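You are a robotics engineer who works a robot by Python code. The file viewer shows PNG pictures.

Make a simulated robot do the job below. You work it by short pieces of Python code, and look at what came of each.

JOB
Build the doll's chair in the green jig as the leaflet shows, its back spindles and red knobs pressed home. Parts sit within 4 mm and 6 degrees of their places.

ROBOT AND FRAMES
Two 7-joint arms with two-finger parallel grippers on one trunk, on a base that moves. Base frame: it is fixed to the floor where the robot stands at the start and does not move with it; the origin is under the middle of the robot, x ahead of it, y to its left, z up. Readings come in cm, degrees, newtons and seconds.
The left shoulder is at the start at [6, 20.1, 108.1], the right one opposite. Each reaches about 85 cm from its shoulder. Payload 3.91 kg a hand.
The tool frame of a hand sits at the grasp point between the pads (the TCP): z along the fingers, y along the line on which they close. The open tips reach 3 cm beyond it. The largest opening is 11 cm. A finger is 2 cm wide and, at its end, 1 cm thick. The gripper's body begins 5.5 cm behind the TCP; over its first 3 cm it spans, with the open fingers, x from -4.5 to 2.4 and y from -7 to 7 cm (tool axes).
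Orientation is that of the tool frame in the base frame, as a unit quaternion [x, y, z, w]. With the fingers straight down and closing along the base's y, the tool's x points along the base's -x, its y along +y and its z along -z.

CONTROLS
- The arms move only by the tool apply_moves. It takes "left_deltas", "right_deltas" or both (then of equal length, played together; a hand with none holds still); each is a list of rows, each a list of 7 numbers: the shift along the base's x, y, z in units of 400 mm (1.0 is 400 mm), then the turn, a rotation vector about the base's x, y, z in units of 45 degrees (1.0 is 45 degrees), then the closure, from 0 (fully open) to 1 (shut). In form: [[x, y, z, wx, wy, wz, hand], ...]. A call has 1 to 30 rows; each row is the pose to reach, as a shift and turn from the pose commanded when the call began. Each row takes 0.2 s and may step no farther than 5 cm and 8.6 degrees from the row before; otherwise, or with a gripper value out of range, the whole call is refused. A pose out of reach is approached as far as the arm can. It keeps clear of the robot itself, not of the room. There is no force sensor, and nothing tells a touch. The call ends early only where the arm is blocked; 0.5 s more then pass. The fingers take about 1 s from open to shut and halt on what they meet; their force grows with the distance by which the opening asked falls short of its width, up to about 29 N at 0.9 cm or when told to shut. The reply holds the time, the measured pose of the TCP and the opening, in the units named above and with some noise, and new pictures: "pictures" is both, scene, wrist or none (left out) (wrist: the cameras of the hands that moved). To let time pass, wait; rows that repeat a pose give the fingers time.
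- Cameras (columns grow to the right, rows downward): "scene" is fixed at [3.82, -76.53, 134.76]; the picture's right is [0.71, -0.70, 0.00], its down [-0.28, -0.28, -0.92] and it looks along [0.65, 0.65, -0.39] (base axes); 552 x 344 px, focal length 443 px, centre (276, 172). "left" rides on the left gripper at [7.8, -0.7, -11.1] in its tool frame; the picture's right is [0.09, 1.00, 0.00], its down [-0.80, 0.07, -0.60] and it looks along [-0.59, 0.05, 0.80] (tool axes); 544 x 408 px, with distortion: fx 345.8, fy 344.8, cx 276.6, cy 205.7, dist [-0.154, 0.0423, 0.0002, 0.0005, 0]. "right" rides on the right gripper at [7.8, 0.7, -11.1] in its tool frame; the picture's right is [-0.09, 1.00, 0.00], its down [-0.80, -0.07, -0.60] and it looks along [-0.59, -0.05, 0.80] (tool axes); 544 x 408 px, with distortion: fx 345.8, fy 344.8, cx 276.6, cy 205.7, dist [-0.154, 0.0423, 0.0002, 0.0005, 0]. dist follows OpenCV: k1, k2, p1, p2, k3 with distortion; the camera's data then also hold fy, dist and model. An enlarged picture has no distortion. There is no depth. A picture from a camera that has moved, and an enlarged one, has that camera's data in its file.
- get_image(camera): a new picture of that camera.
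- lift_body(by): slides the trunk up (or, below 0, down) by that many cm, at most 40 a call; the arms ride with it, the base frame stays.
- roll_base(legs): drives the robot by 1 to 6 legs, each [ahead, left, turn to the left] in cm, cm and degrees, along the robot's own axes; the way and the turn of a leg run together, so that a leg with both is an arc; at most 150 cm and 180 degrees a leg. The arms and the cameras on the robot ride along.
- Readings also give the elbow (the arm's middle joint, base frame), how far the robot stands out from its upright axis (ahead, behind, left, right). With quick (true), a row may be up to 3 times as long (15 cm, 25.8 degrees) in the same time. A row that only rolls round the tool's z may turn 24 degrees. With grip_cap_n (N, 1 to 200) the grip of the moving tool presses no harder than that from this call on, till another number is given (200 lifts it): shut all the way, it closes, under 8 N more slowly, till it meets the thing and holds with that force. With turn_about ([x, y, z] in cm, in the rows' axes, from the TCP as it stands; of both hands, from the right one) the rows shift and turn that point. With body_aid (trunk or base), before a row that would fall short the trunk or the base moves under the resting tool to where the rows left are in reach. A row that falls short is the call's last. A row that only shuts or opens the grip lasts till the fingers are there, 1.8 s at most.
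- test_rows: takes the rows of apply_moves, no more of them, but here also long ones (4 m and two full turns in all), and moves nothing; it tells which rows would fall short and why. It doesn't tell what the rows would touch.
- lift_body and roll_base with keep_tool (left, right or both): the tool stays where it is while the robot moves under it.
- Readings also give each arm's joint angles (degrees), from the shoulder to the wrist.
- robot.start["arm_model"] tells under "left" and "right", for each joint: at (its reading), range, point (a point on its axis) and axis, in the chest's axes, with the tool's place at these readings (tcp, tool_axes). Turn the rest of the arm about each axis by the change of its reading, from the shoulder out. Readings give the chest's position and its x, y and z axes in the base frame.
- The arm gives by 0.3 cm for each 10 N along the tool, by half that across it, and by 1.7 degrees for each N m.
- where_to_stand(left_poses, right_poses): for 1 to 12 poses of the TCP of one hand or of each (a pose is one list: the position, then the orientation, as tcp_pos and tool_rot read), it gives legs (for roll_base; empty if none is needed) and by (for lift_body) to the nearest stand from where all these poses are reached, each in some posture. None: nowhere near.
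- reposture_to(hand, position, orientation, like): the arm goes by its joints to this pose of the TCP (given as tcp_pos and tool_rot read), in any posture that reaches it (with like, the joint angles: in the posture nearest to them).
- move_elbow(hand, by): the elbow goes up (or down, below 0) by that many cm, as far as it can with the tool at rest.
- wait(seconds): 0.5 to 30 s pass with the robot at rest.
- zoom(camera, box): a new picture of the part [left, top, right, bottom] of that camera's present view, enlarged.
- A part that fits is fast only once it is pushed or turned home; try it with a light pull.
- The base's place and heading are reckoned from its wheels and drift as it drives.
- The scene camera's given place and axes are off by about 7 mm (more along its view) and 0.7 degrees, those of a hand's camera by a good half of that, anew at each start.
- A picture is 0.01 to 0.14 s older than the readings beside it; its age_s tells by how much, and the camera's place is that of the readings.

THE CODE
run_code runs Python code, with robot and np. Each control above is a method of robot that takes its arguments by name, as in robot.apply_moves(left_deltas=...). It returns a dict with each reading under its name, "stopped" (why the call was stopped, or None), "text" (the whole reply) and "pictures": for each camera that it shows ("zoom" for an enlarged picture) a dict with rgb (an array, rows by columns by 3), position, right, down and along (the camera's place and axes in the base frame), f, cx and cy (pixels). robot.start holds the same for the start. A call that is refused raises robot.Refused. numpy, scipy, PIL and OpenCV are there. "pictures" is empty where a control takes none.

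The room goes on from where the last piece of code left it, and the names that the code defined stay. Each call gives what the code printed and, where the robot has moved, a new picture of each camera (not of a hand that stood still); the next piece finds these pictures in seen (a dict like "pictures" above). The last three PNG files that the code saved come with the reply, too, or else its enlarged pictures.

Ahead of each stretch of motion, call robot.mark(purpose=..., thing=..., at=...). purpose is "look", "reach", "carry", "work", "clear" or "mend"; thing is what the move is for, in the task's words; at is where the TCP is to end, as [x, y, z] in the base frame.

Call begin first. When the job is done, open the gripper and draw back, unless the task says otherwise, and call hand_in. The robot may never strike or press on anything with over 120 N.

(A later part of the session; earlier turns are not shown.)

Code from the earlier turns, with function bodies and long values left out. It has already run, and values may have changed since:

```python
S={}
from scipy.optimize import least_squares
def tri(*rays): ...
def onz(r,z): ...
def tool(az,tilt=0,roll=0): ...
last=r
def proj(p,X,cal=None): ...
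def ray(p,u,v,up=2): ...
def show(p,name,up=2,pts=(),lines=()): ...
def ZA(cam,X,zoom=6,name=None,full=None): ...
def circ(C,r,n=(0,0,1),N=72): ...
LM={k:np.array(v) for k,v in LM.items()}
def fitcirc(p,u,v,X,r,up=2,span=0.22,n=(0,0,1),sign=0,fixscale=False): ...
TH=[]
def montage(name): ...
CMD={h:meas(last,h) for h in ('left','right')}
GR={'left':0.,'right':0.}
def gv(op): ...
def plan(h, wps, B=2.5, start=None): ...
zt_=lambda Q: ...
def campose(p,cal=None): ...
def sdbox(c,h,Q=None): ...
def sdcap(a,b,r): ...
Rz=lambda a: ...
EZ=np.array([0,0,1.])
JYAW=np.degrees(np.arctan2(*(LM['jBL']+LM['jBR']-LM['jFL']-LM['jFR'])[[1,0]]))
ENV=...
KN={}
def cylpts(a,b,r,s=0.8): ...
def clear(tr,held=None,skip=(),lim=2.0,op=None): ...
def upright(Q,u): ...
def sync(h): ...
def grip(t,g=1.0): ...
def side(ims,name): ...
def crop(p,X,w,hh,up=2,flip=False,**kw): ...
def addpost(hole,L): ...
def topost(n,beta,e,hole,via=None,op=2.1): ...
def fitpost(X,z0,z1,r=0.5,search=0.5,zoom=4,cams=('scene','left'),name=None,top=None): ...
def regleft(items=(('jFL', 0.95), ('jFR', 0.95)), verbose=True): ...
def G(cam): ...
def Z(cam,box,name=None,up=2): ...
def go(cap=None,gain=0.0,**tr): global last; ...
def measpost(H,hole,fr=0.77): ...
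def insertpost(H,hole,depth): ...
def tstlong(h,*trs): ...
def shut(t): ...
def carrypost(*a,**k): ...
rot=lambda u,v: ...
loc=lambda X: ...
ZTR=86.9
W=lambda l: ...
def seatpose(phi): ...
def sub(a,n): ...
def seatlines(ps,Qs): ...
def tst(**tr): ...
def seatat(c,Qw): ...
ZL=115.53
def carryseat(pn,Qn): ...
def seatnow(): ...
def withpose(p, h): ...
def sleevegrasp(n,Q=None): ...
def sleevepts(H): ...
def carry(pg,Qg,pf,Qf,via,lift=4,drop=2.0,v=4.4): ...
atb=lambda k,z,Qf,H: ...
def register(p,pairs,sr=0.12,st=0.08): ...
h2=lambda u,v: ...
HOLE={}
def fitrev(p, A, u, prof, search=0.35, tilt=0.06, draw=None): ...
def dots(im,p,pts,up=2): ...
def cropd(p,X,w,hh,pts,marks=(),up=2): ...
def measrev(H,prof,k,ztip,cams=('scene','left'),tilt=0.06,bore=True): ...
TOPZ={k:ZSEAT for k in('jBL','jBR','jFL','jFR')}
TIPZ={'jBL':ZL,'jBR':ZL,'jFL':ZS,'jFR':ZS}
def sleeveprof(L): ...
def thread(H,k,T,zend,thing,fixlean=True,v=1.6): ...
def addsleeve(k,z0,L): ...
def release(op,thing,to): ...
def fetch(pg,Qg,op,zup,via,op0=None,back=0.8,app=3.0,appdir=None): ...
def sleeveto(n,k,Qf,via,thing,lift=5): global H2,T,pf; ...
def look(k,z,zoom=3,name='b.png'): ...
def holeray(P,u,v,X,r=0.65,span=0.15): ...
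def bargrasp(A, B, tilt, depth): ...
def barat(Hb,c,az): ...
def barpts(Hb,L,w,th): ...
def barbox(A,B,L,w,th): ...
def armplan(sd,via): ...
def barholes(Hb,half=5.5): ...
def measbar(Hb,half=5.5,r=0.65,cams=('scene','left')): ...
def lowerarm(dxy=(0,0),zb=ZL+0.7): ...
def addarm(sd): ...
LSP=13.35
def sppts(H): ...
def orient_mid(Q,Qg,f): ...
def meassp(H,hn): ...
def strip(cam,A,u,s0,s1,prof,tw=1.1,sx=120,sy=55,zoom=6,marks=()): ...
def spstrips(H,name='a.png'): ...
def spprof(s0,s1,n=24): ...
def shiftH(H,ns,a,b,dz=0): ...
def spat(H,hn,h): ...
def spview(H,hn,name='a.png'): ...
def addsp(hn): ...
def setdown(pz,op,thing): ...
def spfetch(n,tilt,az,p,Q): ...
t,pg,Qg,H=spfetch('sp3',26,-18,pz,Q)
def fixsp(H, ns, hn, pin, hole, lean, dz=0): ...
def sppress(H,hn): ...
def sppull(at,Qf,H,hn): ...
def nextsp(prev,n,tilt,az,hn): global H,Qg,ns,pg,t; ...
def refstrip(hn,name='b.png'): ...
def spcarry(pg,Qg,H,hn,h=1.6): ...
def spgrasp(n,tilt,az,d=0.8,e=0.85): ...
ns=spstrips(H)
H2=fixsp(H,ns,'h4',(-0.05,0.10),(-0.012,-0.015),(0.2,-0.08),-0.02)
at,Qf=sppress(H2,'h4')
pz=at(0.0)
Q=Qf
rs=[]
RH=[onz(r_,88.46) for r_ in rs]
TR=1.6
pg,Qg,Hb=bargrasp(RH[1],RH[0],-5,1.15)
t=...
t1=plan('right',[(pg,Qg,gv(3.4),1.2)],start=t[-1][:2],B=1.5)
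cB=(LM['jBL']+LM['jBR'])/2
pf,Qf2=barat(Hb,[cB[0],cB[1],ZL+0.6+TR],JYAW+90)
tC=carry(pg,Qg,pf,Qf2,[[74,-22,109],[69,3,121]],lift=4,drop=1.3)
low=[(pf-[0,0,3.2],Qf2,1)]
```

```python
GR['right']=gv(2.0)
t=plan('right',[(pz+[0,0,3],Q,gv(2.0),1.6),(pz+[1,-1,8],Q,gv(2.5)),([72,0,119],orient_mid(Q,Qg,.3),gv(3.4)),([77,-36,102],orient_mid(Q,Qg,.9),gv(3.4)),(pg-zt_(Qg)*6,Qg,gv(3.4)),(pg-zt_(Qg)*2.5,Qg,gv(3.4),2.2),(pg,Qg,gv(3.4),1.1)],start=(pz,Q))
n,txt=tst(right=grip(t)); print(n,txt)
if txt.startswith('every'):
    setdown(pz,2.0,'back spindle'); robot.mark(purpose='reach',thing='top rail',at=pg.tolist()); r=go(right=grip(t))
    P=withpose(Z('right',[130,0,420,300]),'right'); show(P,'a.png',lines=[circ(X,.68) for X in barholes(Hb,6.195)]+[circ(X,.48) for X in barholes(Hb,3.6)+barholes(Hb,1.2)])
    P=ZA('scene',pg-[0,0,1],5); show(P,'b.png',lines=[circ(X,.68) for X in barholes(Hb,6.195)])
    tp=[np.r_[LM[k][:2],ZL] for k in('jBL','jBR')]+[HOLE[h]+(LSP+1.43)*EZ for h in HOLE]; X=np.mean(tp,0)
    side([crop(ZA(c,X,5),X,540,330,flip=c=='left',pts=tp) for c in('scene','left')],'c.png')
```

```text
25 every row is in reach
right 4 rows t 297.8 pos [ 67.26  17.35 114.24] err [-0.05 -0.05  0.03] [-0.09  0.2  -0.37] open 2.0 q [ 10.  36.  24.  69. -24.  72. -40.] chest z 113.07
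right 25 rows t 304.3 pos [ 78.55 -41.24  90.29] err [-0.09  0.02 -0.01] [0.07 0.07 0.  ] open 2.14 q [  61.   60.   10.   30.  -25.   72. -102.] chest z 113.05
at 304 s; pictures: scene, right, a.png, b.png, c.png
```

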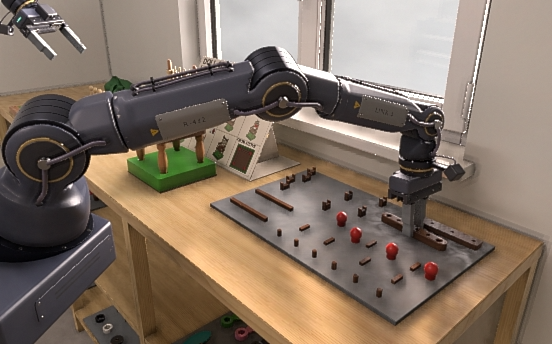

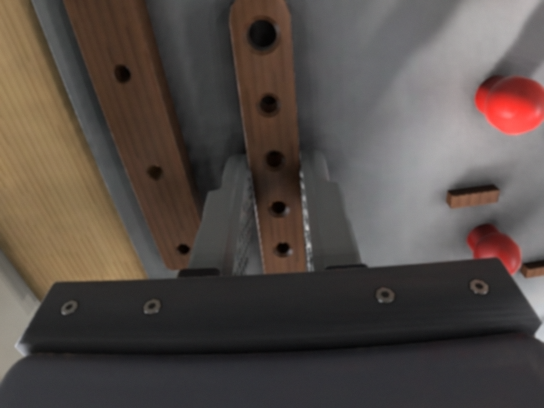

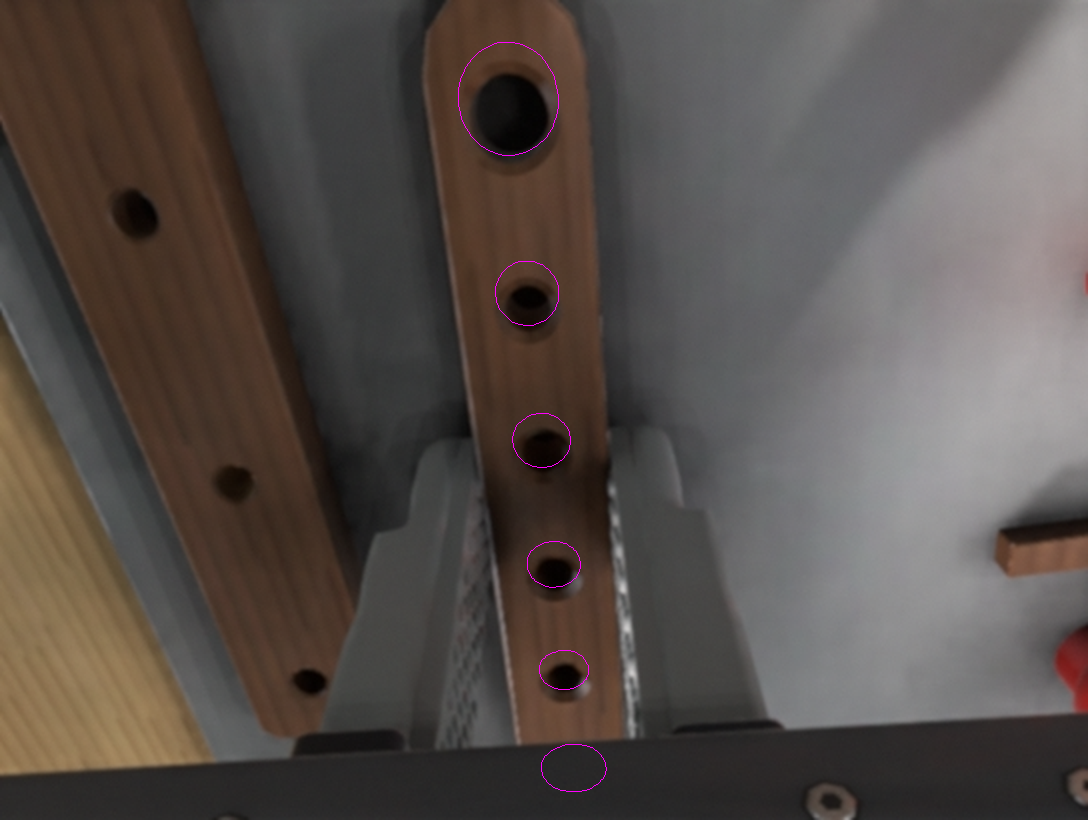

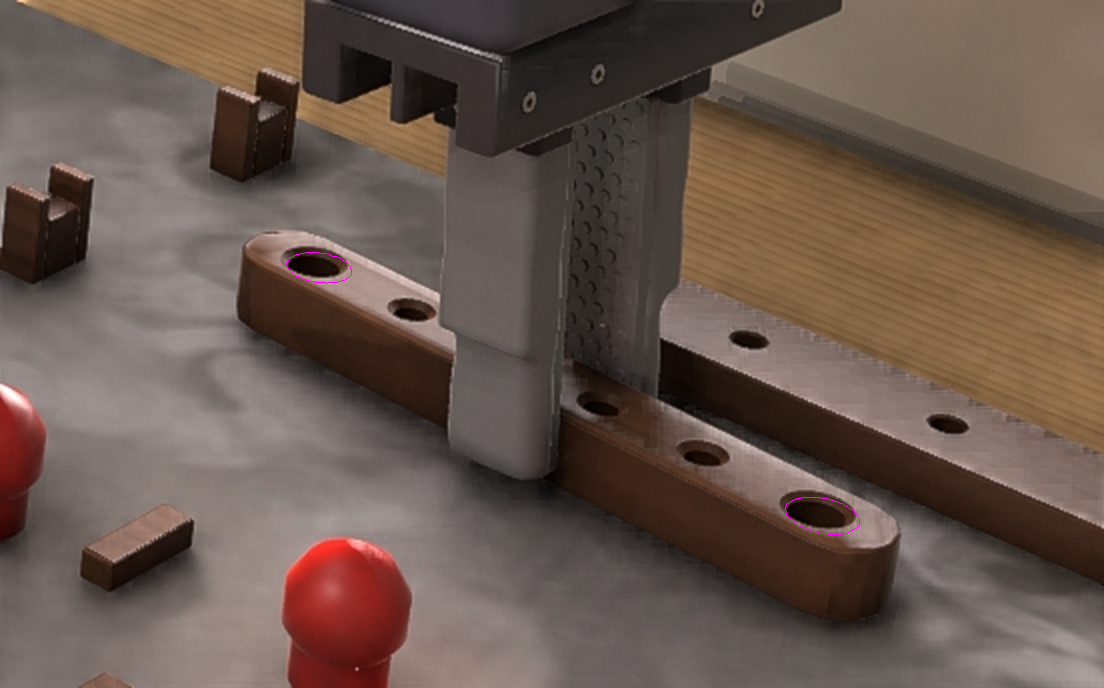

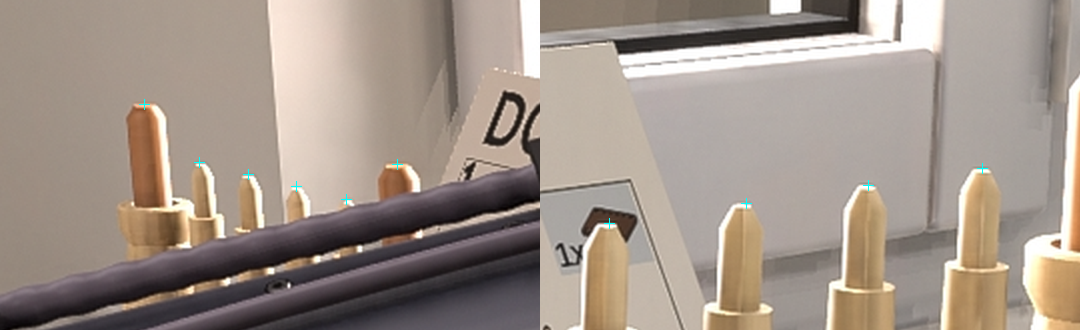

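```python
P=withpose(Z('right',[130,0,420,300]),'right'); p,Q=CMD['right']; c=p+Q.apply(Hb[0]); Qb=Q*Hb[1]; ob=[]
for s,r_,uv in [(-6.195,.68,(510,115)),(-3.6,.48,(529,309)),(1.2,.48,(555,577)),(3.6,.48,(566,680))]:
    X=c+Qb.apply([s,0,0]); cc,rr,E=fitcirc(P,*uv,X,r_,2,0.12,fixscale=True); ob.append((s,cc)); TH.append(crop(P,onz(ray(P,*cc,1),X[2]),150,150,lines=[circ(onz(ray(P,*cc,1),X[2]),r_)]))
montage('b.png')
f=lambda x:np.r_[np.concatenate([proj(P,c+Qb.apply([s,0,0]+x))[0]-cc for s,cc in ob]),x[2]/0.1]
x=least_squares(f,np.zeros(3)).x; print(x,f(x)); Hb=(Hb[0]+Hb[1].apply(x*[1,0.5,1]),Hb[1])
pf,Qf2=barat(Hb,[cB[0],cB[1],ZL+0.6+TR],JYAW+90); tC=carry(pg,Qg,pf,Qf2,[[74,-22,109],[69,3,121]],lift=4,drop=1.3); n,txt=tst(right=tC); print(txt)
def railstrips(Hb,name='a.png'):
    ims=[]
    for X,k in zip(barholes(Hb,6.195),('jBR','jBL')):
        pr=[(0,.68)]+[(s,.505) for s in np.linspace(-4.6,-2.7,8)]
        for cam in('scene','left'):
            im,n=strip(cam,X,EZ,-4.6,0.4,pr,tw=1.1,sx=120,sy=100,marks=[0,ZL-X[2]]); ims.append(im); print(k,cam,X,n)
    side(ims,name)
if txt.startswith('every'):
    robot.mark(purpose='carry',thing='top rail',at=pf.tolist()); r=go(right=tC); railstrips(Hb)
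```

```text
[ 0.23 -0.01  0.11] [-0.25  0.36  0.44  0.16 -0.03 -0.66 -0.17 -0.23  1.09]
every row is in reach
right 22 rows t 309.7 pos [ 67.57  21.36 119.44] err [ 0.03 -0.1  -0.02] [-0.07 -0.21 -0.28] open 2.14 q [ -8.  51.  18.  36. -37. 104. -38.] chest z 113.3
jBR scene [ 67.17  15.25 117.73] [ 0.82 -0.57  0.  ]
jBR left [ 67.17  15.25 117.73] [-0.83 -0.56  0.  ]
jBL scene [ 67.9   27.62 117.73] [ 0.85 -0.53  0.  ]
jBL left [ 67.9   27.62 117.73] [-0.71 -0.7   0.  ]
at 310 s; pictures: scene, right, b.png, a.png
```

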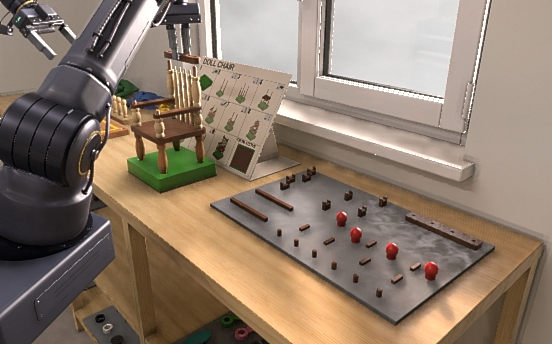

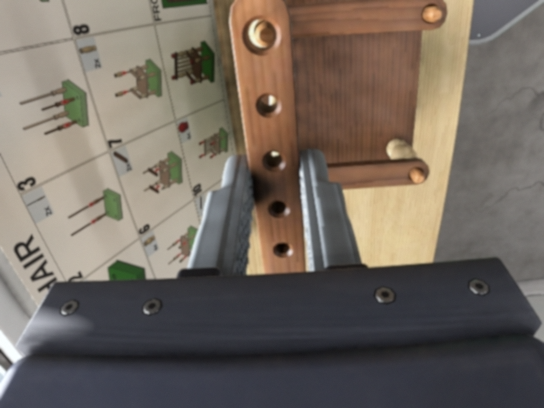

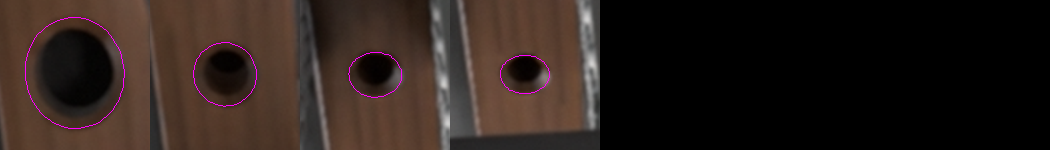

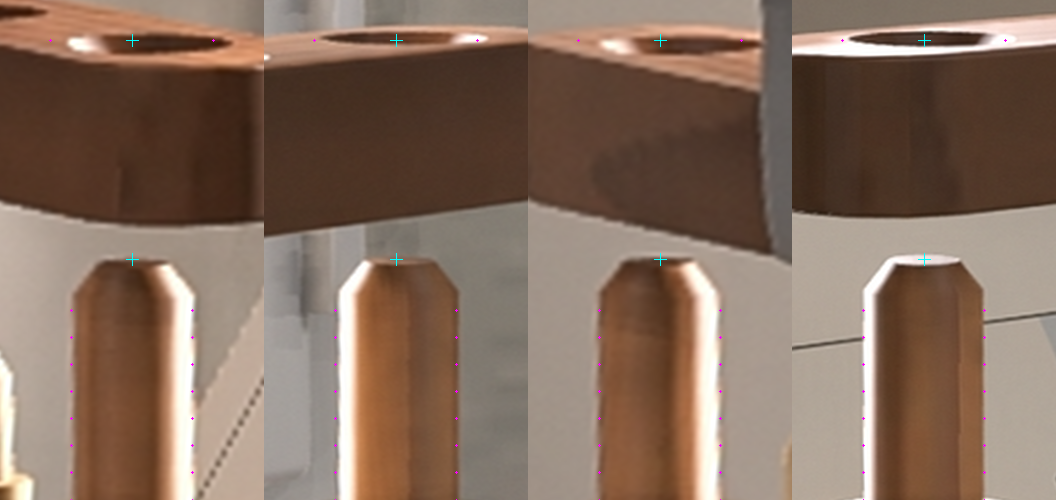

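```python
p,Q=CMD['right']; c=p+Q.apply(Hb[0]); Q2=Rz(0.2)*Q; zb=ZL+0.6
atr=lambda z:c+[-0.055,0.175,z-zb]-Q2.apply(Hb[0])
robot.mark(purpose='carry',thing='top rail',at=atr(112.9).tolist())
r=go(right=shut(plan('right',[(atr(ZL+0.25),Q2,1,0.3),(atr(113.7),Q2,1,0.35),(atr(112.92),Q2,1,0.4)],B=1.5)))
X=np.r_[cB[:2],113.5]; ZA('scene',X,6,'a.png'); show(ZA('left',X,3.6),None).rotate(180).save('b.png')
```

```text
right 11 rows t 312.3 pos [ 67.48  21.61 116.22] err [ 0.   -0.02 -0.03] [-0.06 -0.13  0.07] open 2.14 q [ -6.  51.  18.  42. -36.  99. -37.] chest z 113.3
at 312 s; pictures: scene, right, a.png, b.png
```

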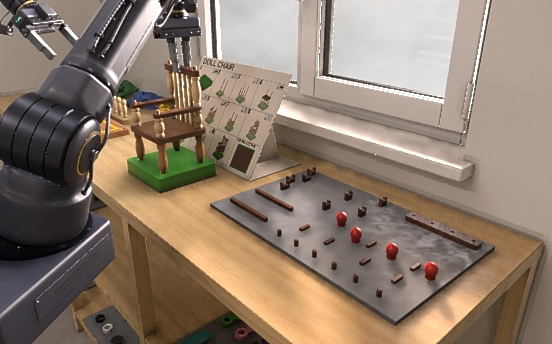

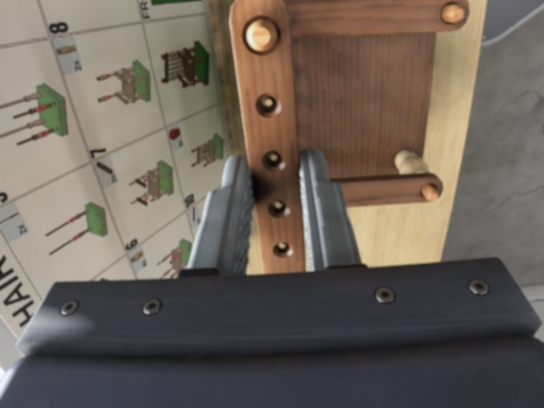

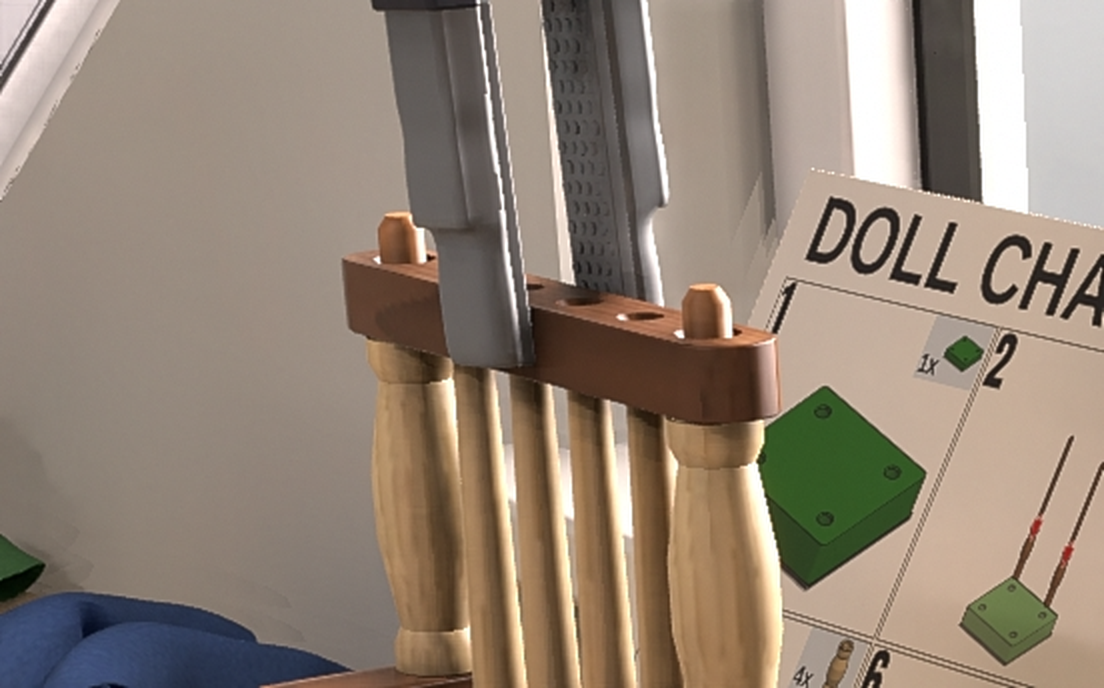

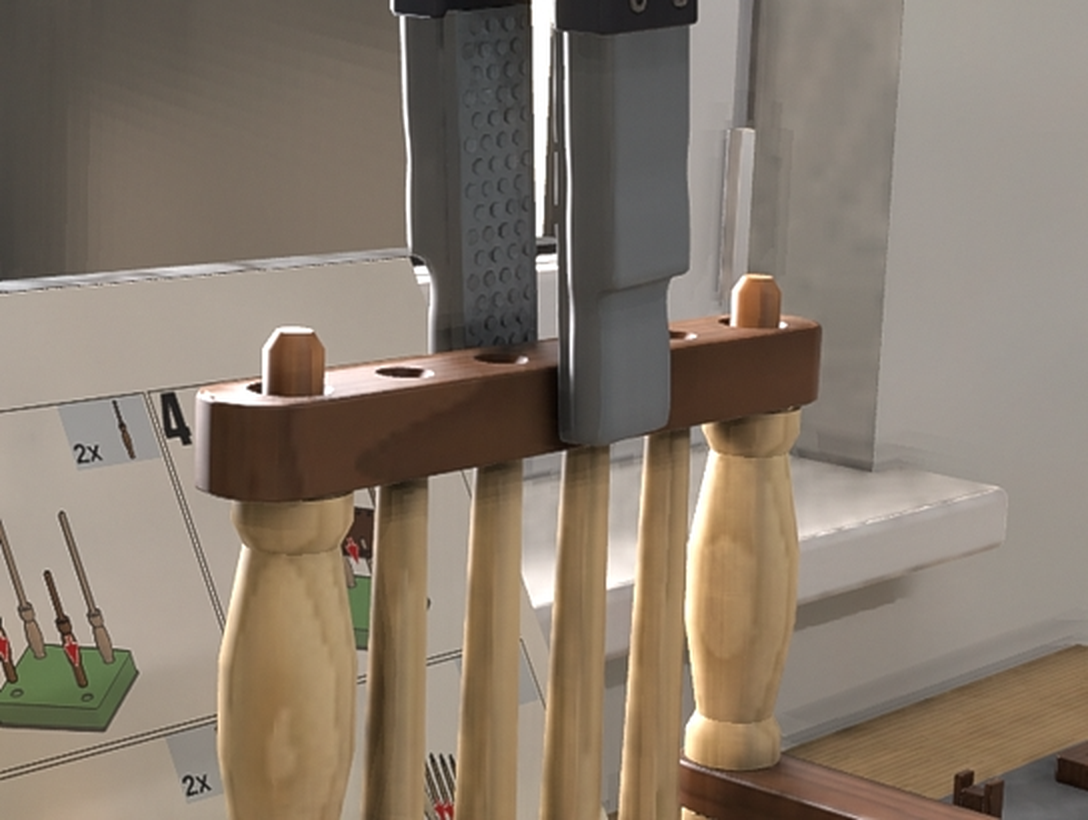

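```python
ZRAIL=114.5; ENV['rail']=barbox(np.r_[LM['jBR'][:2],ZRAIL],np.r_[LM['jBL'][:2],ZRAIL],14.8,2.2,TR); TOPZ['jBL']=TOPZ['jBR']=ZRAIL
def redc(P,X,rad=1.6):
    # silhouette fit of the knob's ball
    u,v=proj(P,X)[0]; o,_=campose(P); c,rr,E=fitcirc(P,u,v,X,1.17,1,0.22,n=X-o); return ray(P,*c,1),rr
for k,views in (('k1',['R5']),('k2',['R5']),('k3',['R6','R7','R8']),('k4',['R8'])):
    X=KN[k]+[-.1,0,1.85]; P=ZA('scene',X,6); rs=[redc(P,X)]+[redc(S[v],X) for v in views]
    Y,e=tri(*[a for a,b in rs]); print(k,Y,e,[round(b,2) for a,b in rs],onz(rs[0][0],88.75)); KN[k+'c']=Y
X=KN['k3c']; im,n=strip('scene',np.r_[X[:2],ZTR],EZ,-0.7,3.6,[(s,.9) for s in(.2,.5,.8)]+[(1.9,1.17)],tw=1.5,sx=120,sy=120,marks=[0,1,2,3]); im.save('a.png')
```

```text
k1 [ 71.49 -28.71  88.53] [0.06, 0.06] [np.float64(1.17), np.float64(1.14)] [ 71.22 -28.97  88.75]
k2 [ 68.23 -34.71  88.54] [0.03, 0.03] [np.float64(1.17), np.float64(1.14)] [ 67.97 -34.91  88.75]
k3 [ 68.15 -42.88  88.64] [0.07, 0.06, 0.06, 0.07] [np.float64(1.18), np.float64(1.17), np.float64(1.2), np.float64(1.18)] [ 67.92 -43.05  88.75]
k4 [ 67.69 -50.99  88.52] [0.0, 0.0] [np.float64(1.19), np.float64(1.2)] [ 67.36 -51.12  88.75]
at 312 s; pictures: a.png
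```

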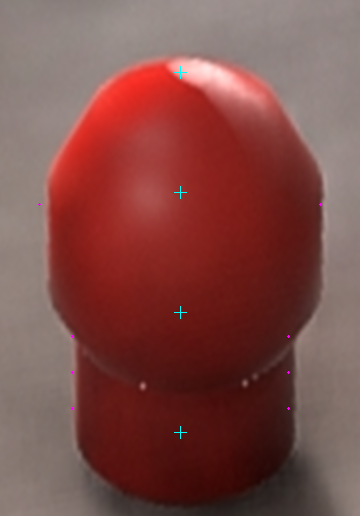

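```python
KPROF=[(s,.92) for s in np.linspace(.12,.7,8)]+[(s,1.15) for s in np.linspace(1.3,2.0,6)]
def kgrasp(k,az,tilt=15):
    B=np.r_[KN[k+'c'][:2],ZTR+0.02]; Q=tool(az,tilt); p=B+1.75*EZ-2.2*zt_(Q)
    return p,Q,dict(bot=Q.inv().apply(B-p),u=Q.inv().apply(EZ),L=3.0)
def kfetch(k,az,p,Q,op0,via,up=4):
    pg,Qg,H=kgrasp(k,az); GR['right']=gv(op0); n=len(via)
    t=plan('right',[(p+[0,0,up]-0.5*np.r_[zt_(Q)[:2],0]*up,Q,gv(op0),2.2)]+[(a,orient_mid(Q,Qg,f),gv(3.7)) for a,f in via]+[(pg-zt_(Qg)*6,Qg,gv(3.7)),(pg-zt_(Qg)*2.5,Qg,gv(3.7),2.4),(pg,Qg,gv(3.7),1.1)],start=(p,Q))
    clear(t,lim=2,skip=(k,)); return t,pg,Qg,H
p,Q=CMD['right']
t,pg,Qg,H=kfetch('k1',-15,p,Q,3.7,[([67,3,119],.3),([69,-22,103],.9)],up=4.5); n,txt=tst(right=grip(t)); print(n,txt)
def kcarry(k,post,az,via):
    Qf=tool(az,15); pf=atb(post,TIPZ[post]+0.5,Qf,H); ENV.pop(k,None); tC=carry(pg,Qg,pf,Qf,via,lift=4.5,drop=1.8)
    clear(tC[2:],cylpts(H['bot'],H['bot']+3*H['u'],1.15,.6),lim=2.5,op=2.3); low=[(pf-[0,0,1.6],Qf,1)]; clear(low,lim=2.5,op=3.7); n,txt=tst(right=tC+low); print(n,txt)
    return (tC,pf) if txt.startswith('every') else None
def kstrips(H,post,name='a.png'):
    p,Q=CMD['right']; F=p+Q.apply(H['bot']); u=Q.apply(H['u']); zt=TIPZ[post]-F[2]
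    o=[strip(c,F,u,-1.7,3.2,KPROF+[(zt-s,.505) for s in(.45,.65,.85)],tw=1.5,sx=140,sy=140,marks=[0,zt]) for c in('scene','left')]; side([a for a,b in o],name); print(F,[b for a,b in o]); return [b for a,b in o]
if txt.startswith('every'):
    release(3.7,'top rail',p+[0,0,4.5]); robot.mark(purpose='reach',thing='red knob',at=pg.tolist()); r=go(right=grip(t))
    o=kcarry('k1','jBL',40,[[67,-12,110],[63,10,122.5]])
    X=np.r_[cB[:2],113.5]; show(ZA('left',X,3.6),None,pts=[np.r_[LM[k][:2],z] for k in('jBL','jBR') for z in(ZL,ZRAIL)]).rotate(180).save('b.png')
```

```text
clear: {('fing', 'SPh2'): (1.41, 0), ('fing', 'SPth2'): (1.44, 0), ('fing', 'SPh3'): (1.5, 0), ('fing', 'SPth3'): (1.43, 0), ('fing', 'rail'): (0.68, 0), ('fing', 'PjBR'): (1.64, 4), ('fing', 'tray'): (0.79, 21), ('fing', 'table'): (1.49, 21), ('fing', 'k2'): (1.8, 21)}
23 every row is in reach
right 1 rows t 313.2 pos [ 67.48  21.56 116.23] err [ 0.   -0.07 -0.02] [-0.12 -0.06  0.07] open 3.65 q [ -6.  51.  18.  42. -36.  99. -37.] chest z 113.3
right 23 rows t 319.3 pos [ 70.96 -28.47  90.86] err [0.02 0.09 0.06] [0.17 0.1  0.02] open 2.13 q [ 48.  34.  -6.  90. -14.  25.   4.] chest z 113.09
clear: {('held', 'PjBL'): (0.81, 18), ('fing', 'PjBL'): (1.49, 18), ('held', 'rail'): (1.53, 18), ('held', 'SPth1'): (2.06, 18), ('fing', 'rail'): (2.25, 18)}
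clear: {('fing', 'PjBL'): (1.34, 0), ('fing', 'SjBL105'): (2.47, 0), ('fing', 'SPh1'): (2.28, 0), ('fing', 'SPth1'): (1.06, 0), ('fing', 'rail'): (0.65, 0)}
22 every row is in reach
at 319 s; pictures: scene, right, b.png
```

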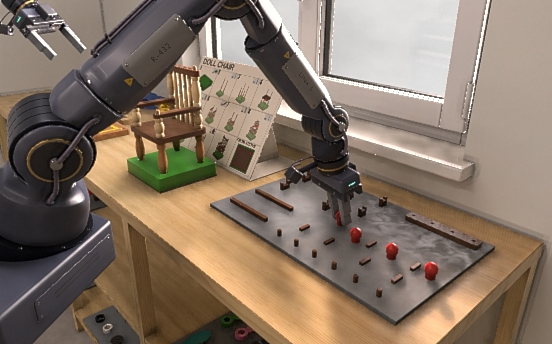

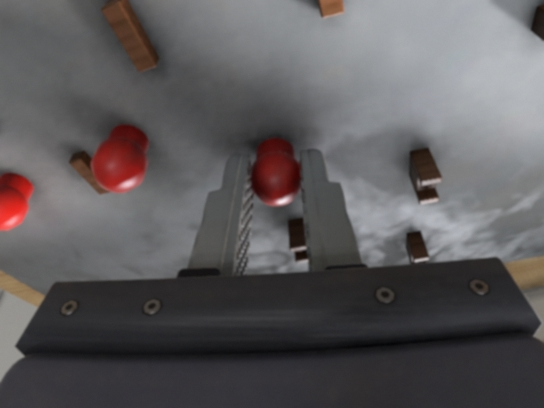

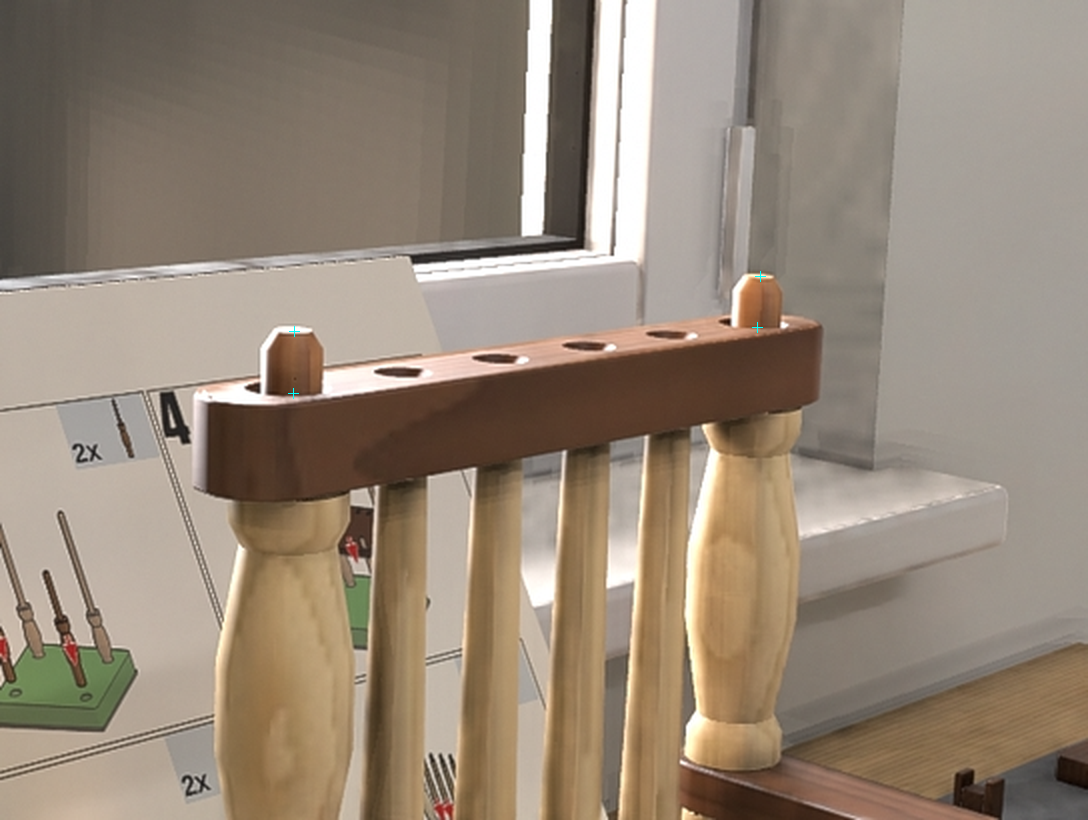

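```python
ZRAIL=114.57; TOPZ['jBL']=TOPZ['jBR']=ZRAIL
tC,pf=o; robot.mark(purpose='carry',thing='red knob',at=pf.tolist()); r=go(right=tC); ns=kstrips(H,'jBL')
```

```text
right 21 rows t 324.3 pos [ 67.27  27.21 119.94] err [-0.19 -0.05  0.04] [-0.    0.03 -0.11] open 2.13 q [ -9.  45.  18.  49. -35.  81.  15.] chest z 113.02
[ 67.9   27.63 116.03] [array([ 0.85, -0.53,  0.  ]), array([-0.71, -0.7 ,  0.  ])]
at 324 s; pictures: scene, right, a.png
```

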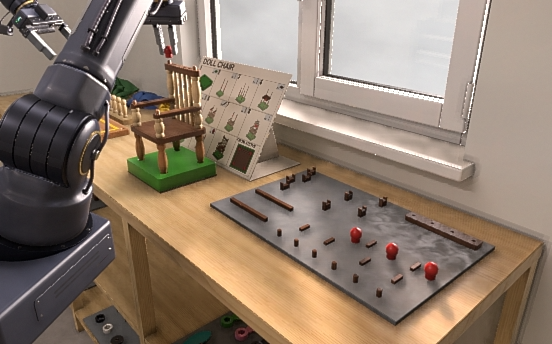

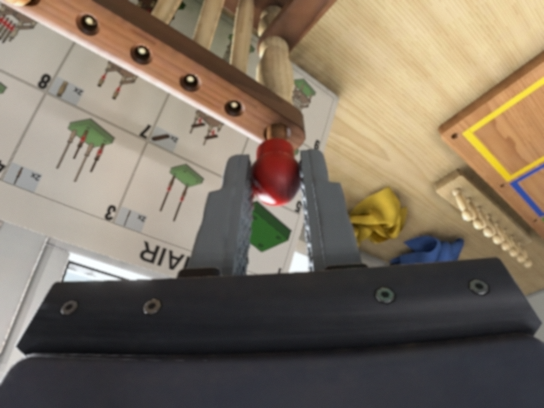

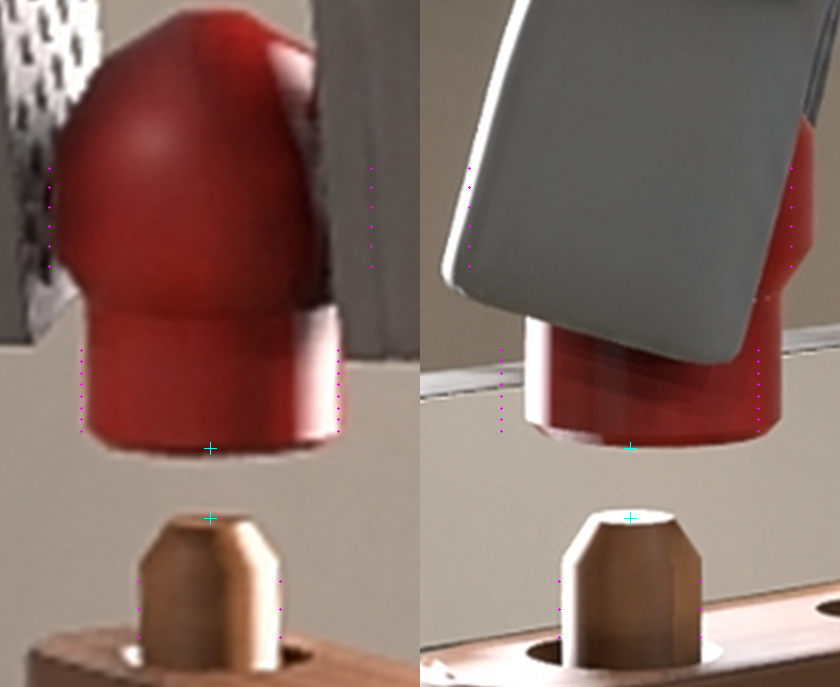

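```python
def kview(post,name='a.png'):
    F=np.r_[LM[post][:2],TOPZ[post]]
    side([strip(c,F,EZ,-2.6,3.4,KPROF,tw=1.9,sx=110,sy=110,marks=[0,3.0])[0] for c in('scene','left')],name)
def kpress(H,post,ns,knob,tip,dz,over=0.65):
    p,Q=CMD['right']; M=np.array([ns[0][:2],ns[1][:2]]); d=np.linalg.solve(M,np.array(knob)-tip); F=p+Q.apply(H['bot']); print('shift',d)
    at=lambda z:p+[-d[0],-d[1],z-(F[2]+dz)]
    robot.mark(purpose='work',thing='red knob',at=at(TOPZ[post]).tolist())
    r=go(right=shut(plan('right',[(at(TIPZ[post]+0.2),Q,1,0.25),(at(TOPZ[post]-over),Q,1,0.27)],B=1.5))); kview(post); return at,Q
at,Qf=kpress(H,'jBL',ns,(0.03,0.165),(0,0.01),0.07)
```

```text
shift [-0.06 -0.16]
right 10 rows t 326.6 pos [ 67.47  27.36 118.46] err [-0.06 -0.05  0.74] [ 0.38 -0.31 -0.12] open 2.13 q [ -8.  45.  18.  51. -36.  78.  16.] chest z 113.17
at 327 s; pictures: scene, right, a.png
```

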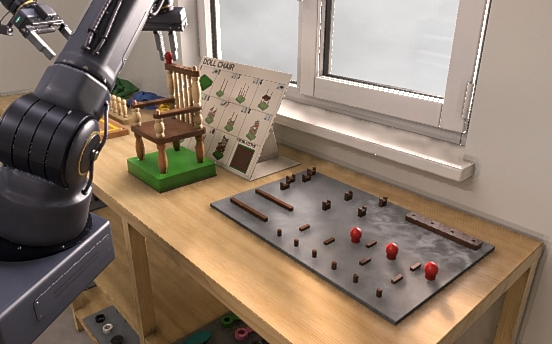

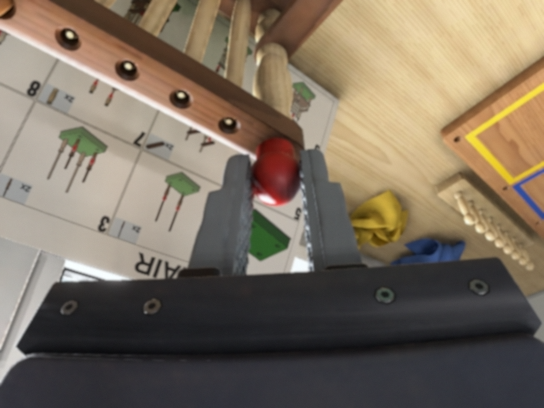

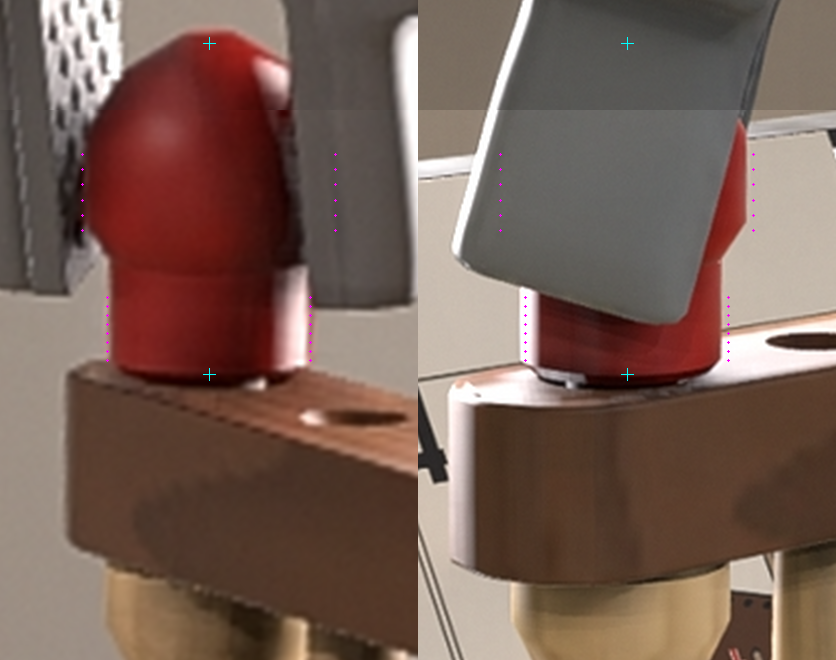

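```python
def kpull(post,at,Q):
    robot.mark(purpose='work',thing='red knob',at=at(TOPZ[post]+0.35).tolist())
    r=go(right=shut(plan('right',[(at(TOPZ[post]+0.42),Q,1,0.38)],B=1.2))); kview(post,'b.png')
kpull('jBL',at,Qf)
```

```text
right 4 rows t 327.8 pos [ 67.4   27.41 118.75] err [-0.12 -0.01 -0.04] [ 0.06 -0.04 -0.04] open 2.13 q [ -9.  45.  18.  50. -35.  79.  16.] chest z 113.06
at 328 s; pictures: scene, b.png
```

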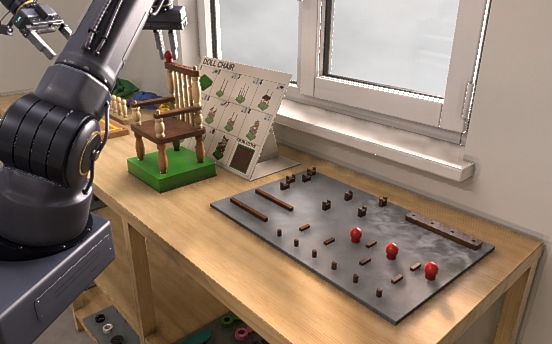

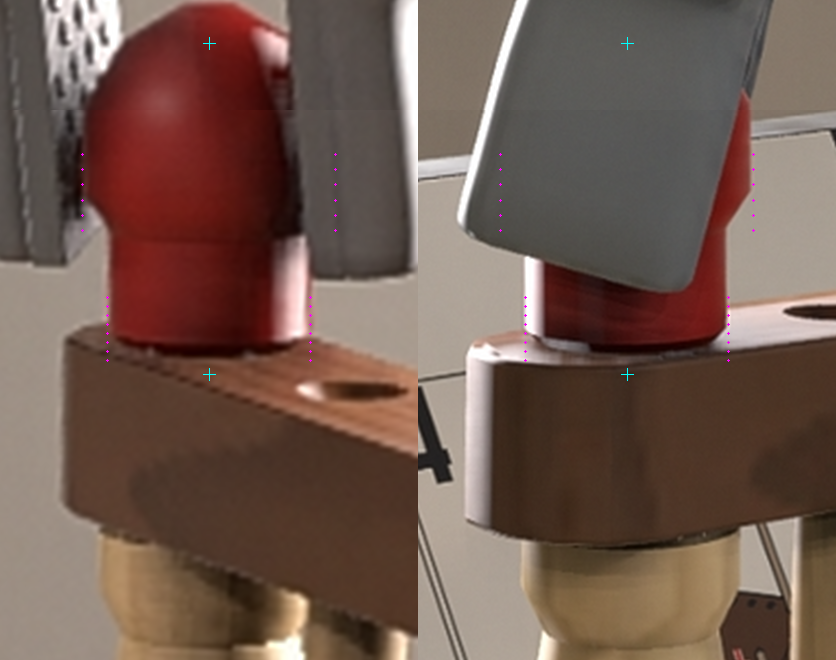

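```python
def nextknob(prev,k,az,via1,post,az2,via2,up=4.5):
    global t,pg,Qg,H,ns
    ENV['K'+prev]=sdcap(np.r_[LM[prev][:2],TOPZ[prev]],np.r_[LM[prev][:2],TOPZ[prev]+3.1],1.15); pz=at(TOPZ[prev]+0.08)
    t,pg,Qg,H=kfetch(k,az,pz,Qf,3.7,via1,up=up); n,txt=tst(right=grip(t)); print(n,txt)
    if not txt.startswith('every'): return
    setdown(pz,3.7,'red knob'); robot.mark(purpose='reach',thing='red knob',at=pg.tolist()); r=go(right=grip(t))
    o=kcarry(k,post,az2,via2)
    return o if 1.9<last['right_opening']<2.4 else None
o=nextknob('jBL','k2',-25,[([62.5,8,121.5],.3),([66,-26,104],.9)],'jBR',30,[[66,-17,111],[65,4,122.5]])
```

```text
clear: {('fing', 'PjBL'): (1.33, 0), ('fing', 'SPth1'): (1.64, 0), ('fing', 'rail'): (1.28, 0), ('fing', 'KjBL'): (0.62, 0), ('fing', 'tray'): (0.79, 23), ('fing', 'table'): (1.49, 23)}
25 every row is in reach
right 4 rows t 329.2 pos [ 67.48  27.42 118.44] err [-0.04  0.   -0.02] [ 0.09  0.07 -0.15] open 3.66 q [ -9.  45.  18.  51. -35.  79.  16.] chest z 113.07
right 25 rows t 335.6 pos [ 67.69 -34.39  90.72] err [-0.03  0.07 -0.08] [ 0.04  0.37 -0.23] open 2.13 q [ 53.  32. -10.  92.  -8.  24.   3.] chest z 112.92
clear: {('held', 'PjBR'): (0.81, 16), ('fing', 'PjBR'): (1.49, 16), ('held', 'rail'): (1.53, 16), ('held', 'SPth4'): (2.05, 16), ('fing', 'rail'): (2.25, 16)}
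clear: {('fing', 'PjBR'): (1.34, 0), ('fing', 'SjBR105'): (2.47, 0), ('fing', 'SPth3'): (2.21, 0), ('fing', 'SPth4'): (1.29, 0), ('fing', 'rail'): (0.79, 0)}
20 every row is in reach
at 336 s; pictures: scene, right
```

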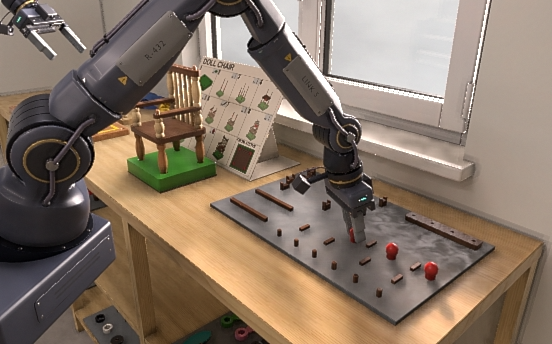

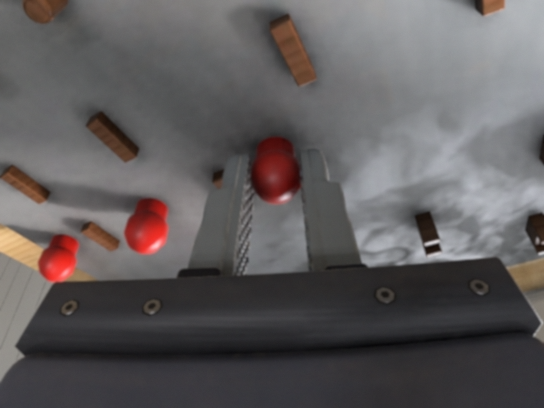

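```python
tC,pf=o; robot.mark(purpose='carry',thing='red knob',at=pf.tolist()); r=go(right=tC); ns=kstrips(H,'jBR'); kview('jBL','b.png')
```

```text
right 19 rows t 340.3 pos [ 66.62  14.95 119.93] err [-0.06 -0.    0.02] [-0.06 -0.12 -0.26] open 2.13 q [ -0.  26.  15.  72. -31.  73.  20.] chest z 113.26
[ 67.18  15.24 116.03] [array([ 0.82, -0.57, -0.  ]), array([-0.83, -0.56,  0.  ])]
at 340 s; pictures: scene, right, a.png, b.png
```

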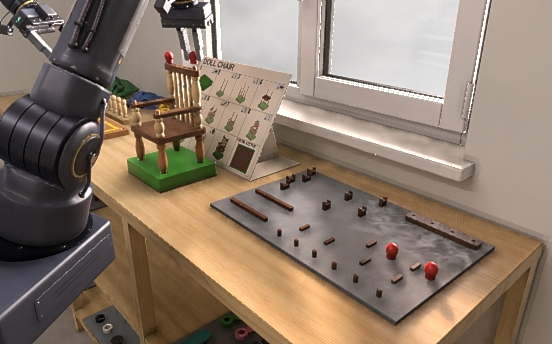

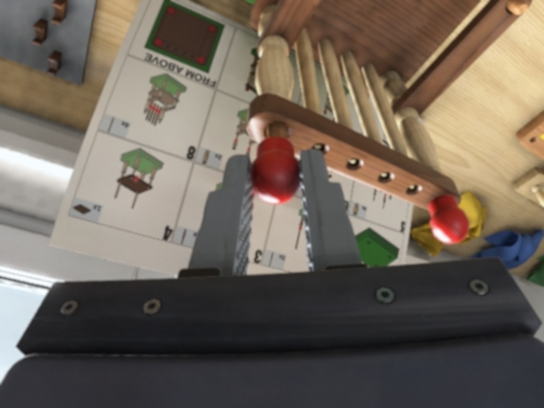

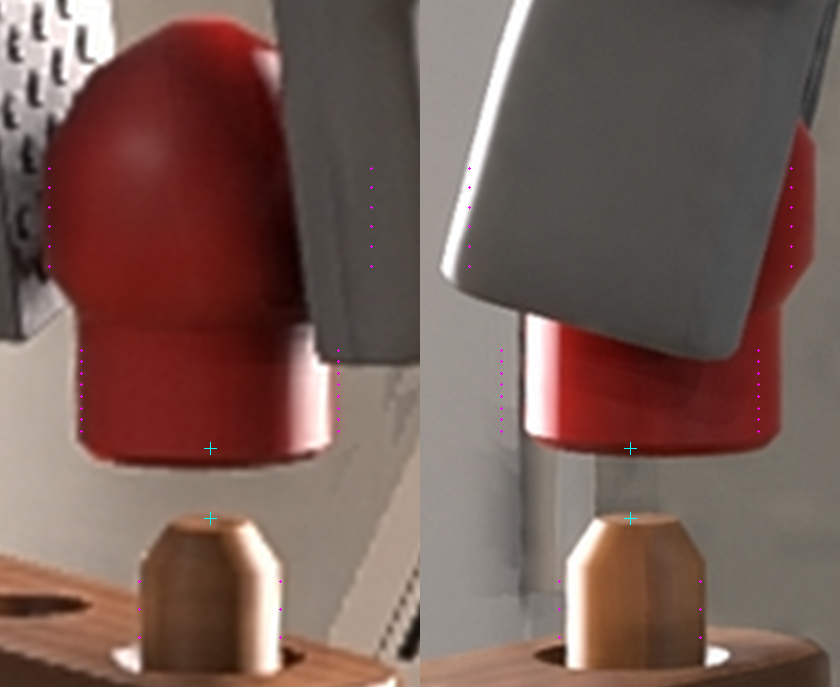

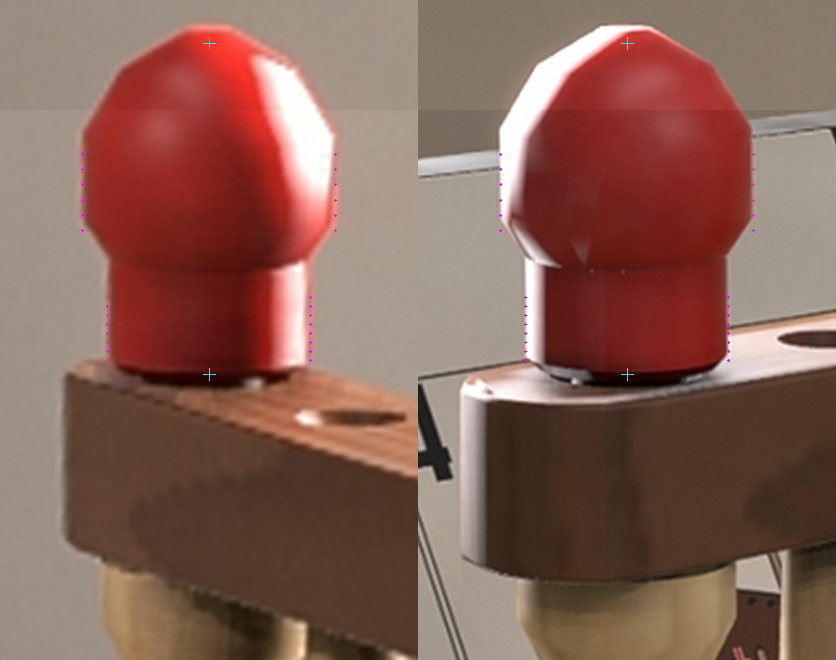

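```python
at,Qf=kpress(H,'jBR',ns,(-0.03,0.16),(0.015,0.04),0.02)
```

```text
shift [-0.1  -0.07]
right 10 rows t 342.6 pos [ 66.76  15.14 118.43] err [-0.03  0.11  0.66] [ 0.31 -0.53 -0.19] open 2.13 q [  2.  27.  17.  74. -33.  70.  21.] chest z 113.19
at 343 s; pictures: scene, right, a.png
```

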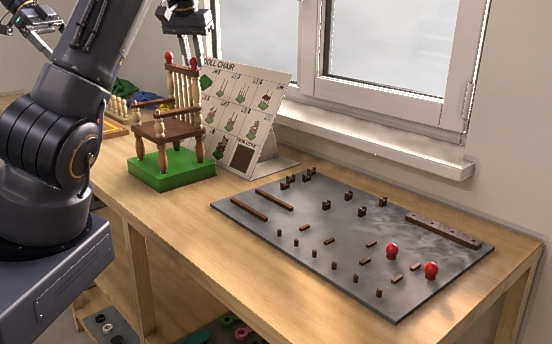

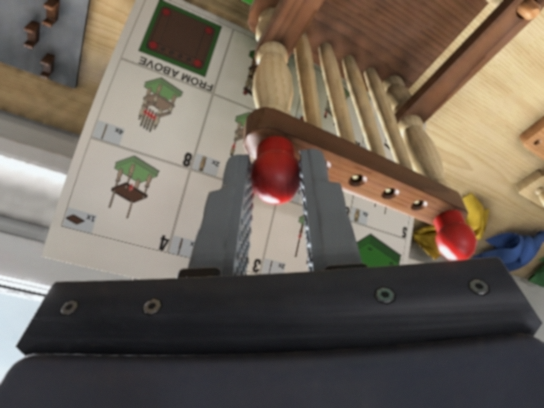

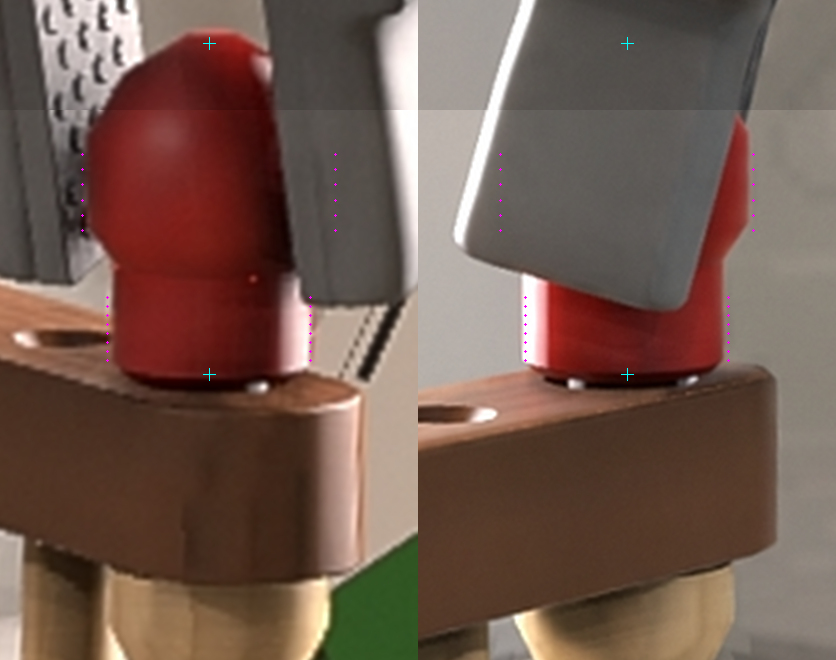

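```python
kpull('jBR',at,Qf)
```

```text
right 4 rows t 343.6 pos [ 66.84  15.12 118.75] err [ 0.06  0.1  -0.1 ] [ 0.02 -0.05 -0.29] open 2.13 q [  2.  27.  17.  74. -32.  71.  21.] chest z 113.07
at 344 s; pictures: scene, b.png
```

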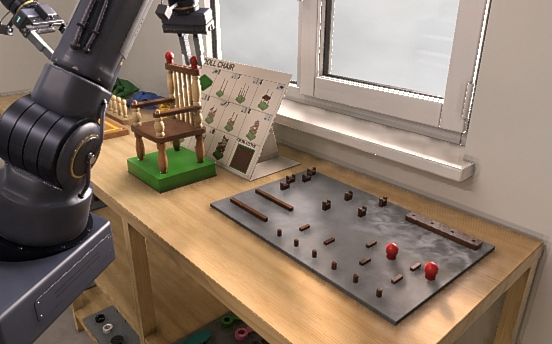

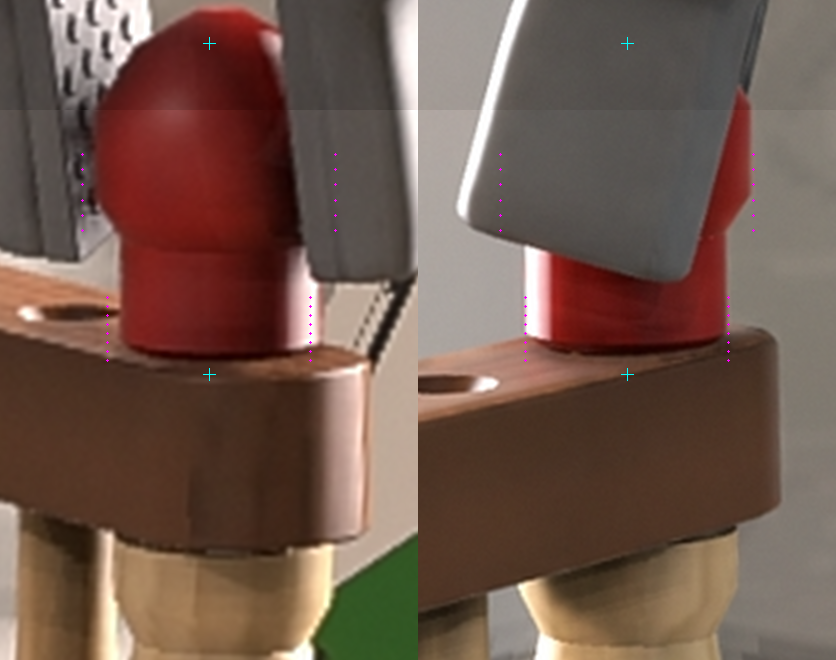

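```python
ZARM=105.33; TOPZ['jFL']=TOPZ['jFR']=ZARM
o=nextknob('jBR','k3',-35,[([65,0,119.5],.25),([66,-34,104],.9)],'jFL',35,[[60,-20,106],[54.5,8,114]])
```

```text
clear: {('fing', 'PjBR'): (1.41, 0), ('fing', 'SPth4'): (1.92, 0), ('fing', 'rail'): (1.41, 0), ('fing', 'KjBR'): (0.69, 0), ('fing', 'tray'): (0.79, 22), ('fing', 'table'): (1.49, 22)}
24 every row is in reach
right 4 rows t 345.0 pos [ 66.75  15.07 118.56] err [-0.03  0.05  0.06] [ 0.07 -0.07 -0.28] open 3.74 q [  2.  27.  17.  74. -33.  71.  21.] chest z 113.08
right 24 rows t 351.2 pos [ 67.56 -42.57  90.75] err [-0.12 -0.01 -0.04] [ 0.02  0.18 -0.1 ] open 2.13 q [ 60.  36. -11.  81.  -2.  30.   1.] chest z 113.06
clear: {('held', 'PjFL'): (0.81, 20), ('fing', 'PjFL'): (1.49, 20), ('held', 'AL'): (1.53, 20), ('fing', 'AL'): (2.25, 20)}
clear: {('fing', 'PjFL'): (1.34, 0), ('fing', 'SjFL99'): (1.87, 0), ('fing', 'AL'): (0.82, 0)}
24 every row is in reach
at 351 s; pictures: scene, right
```

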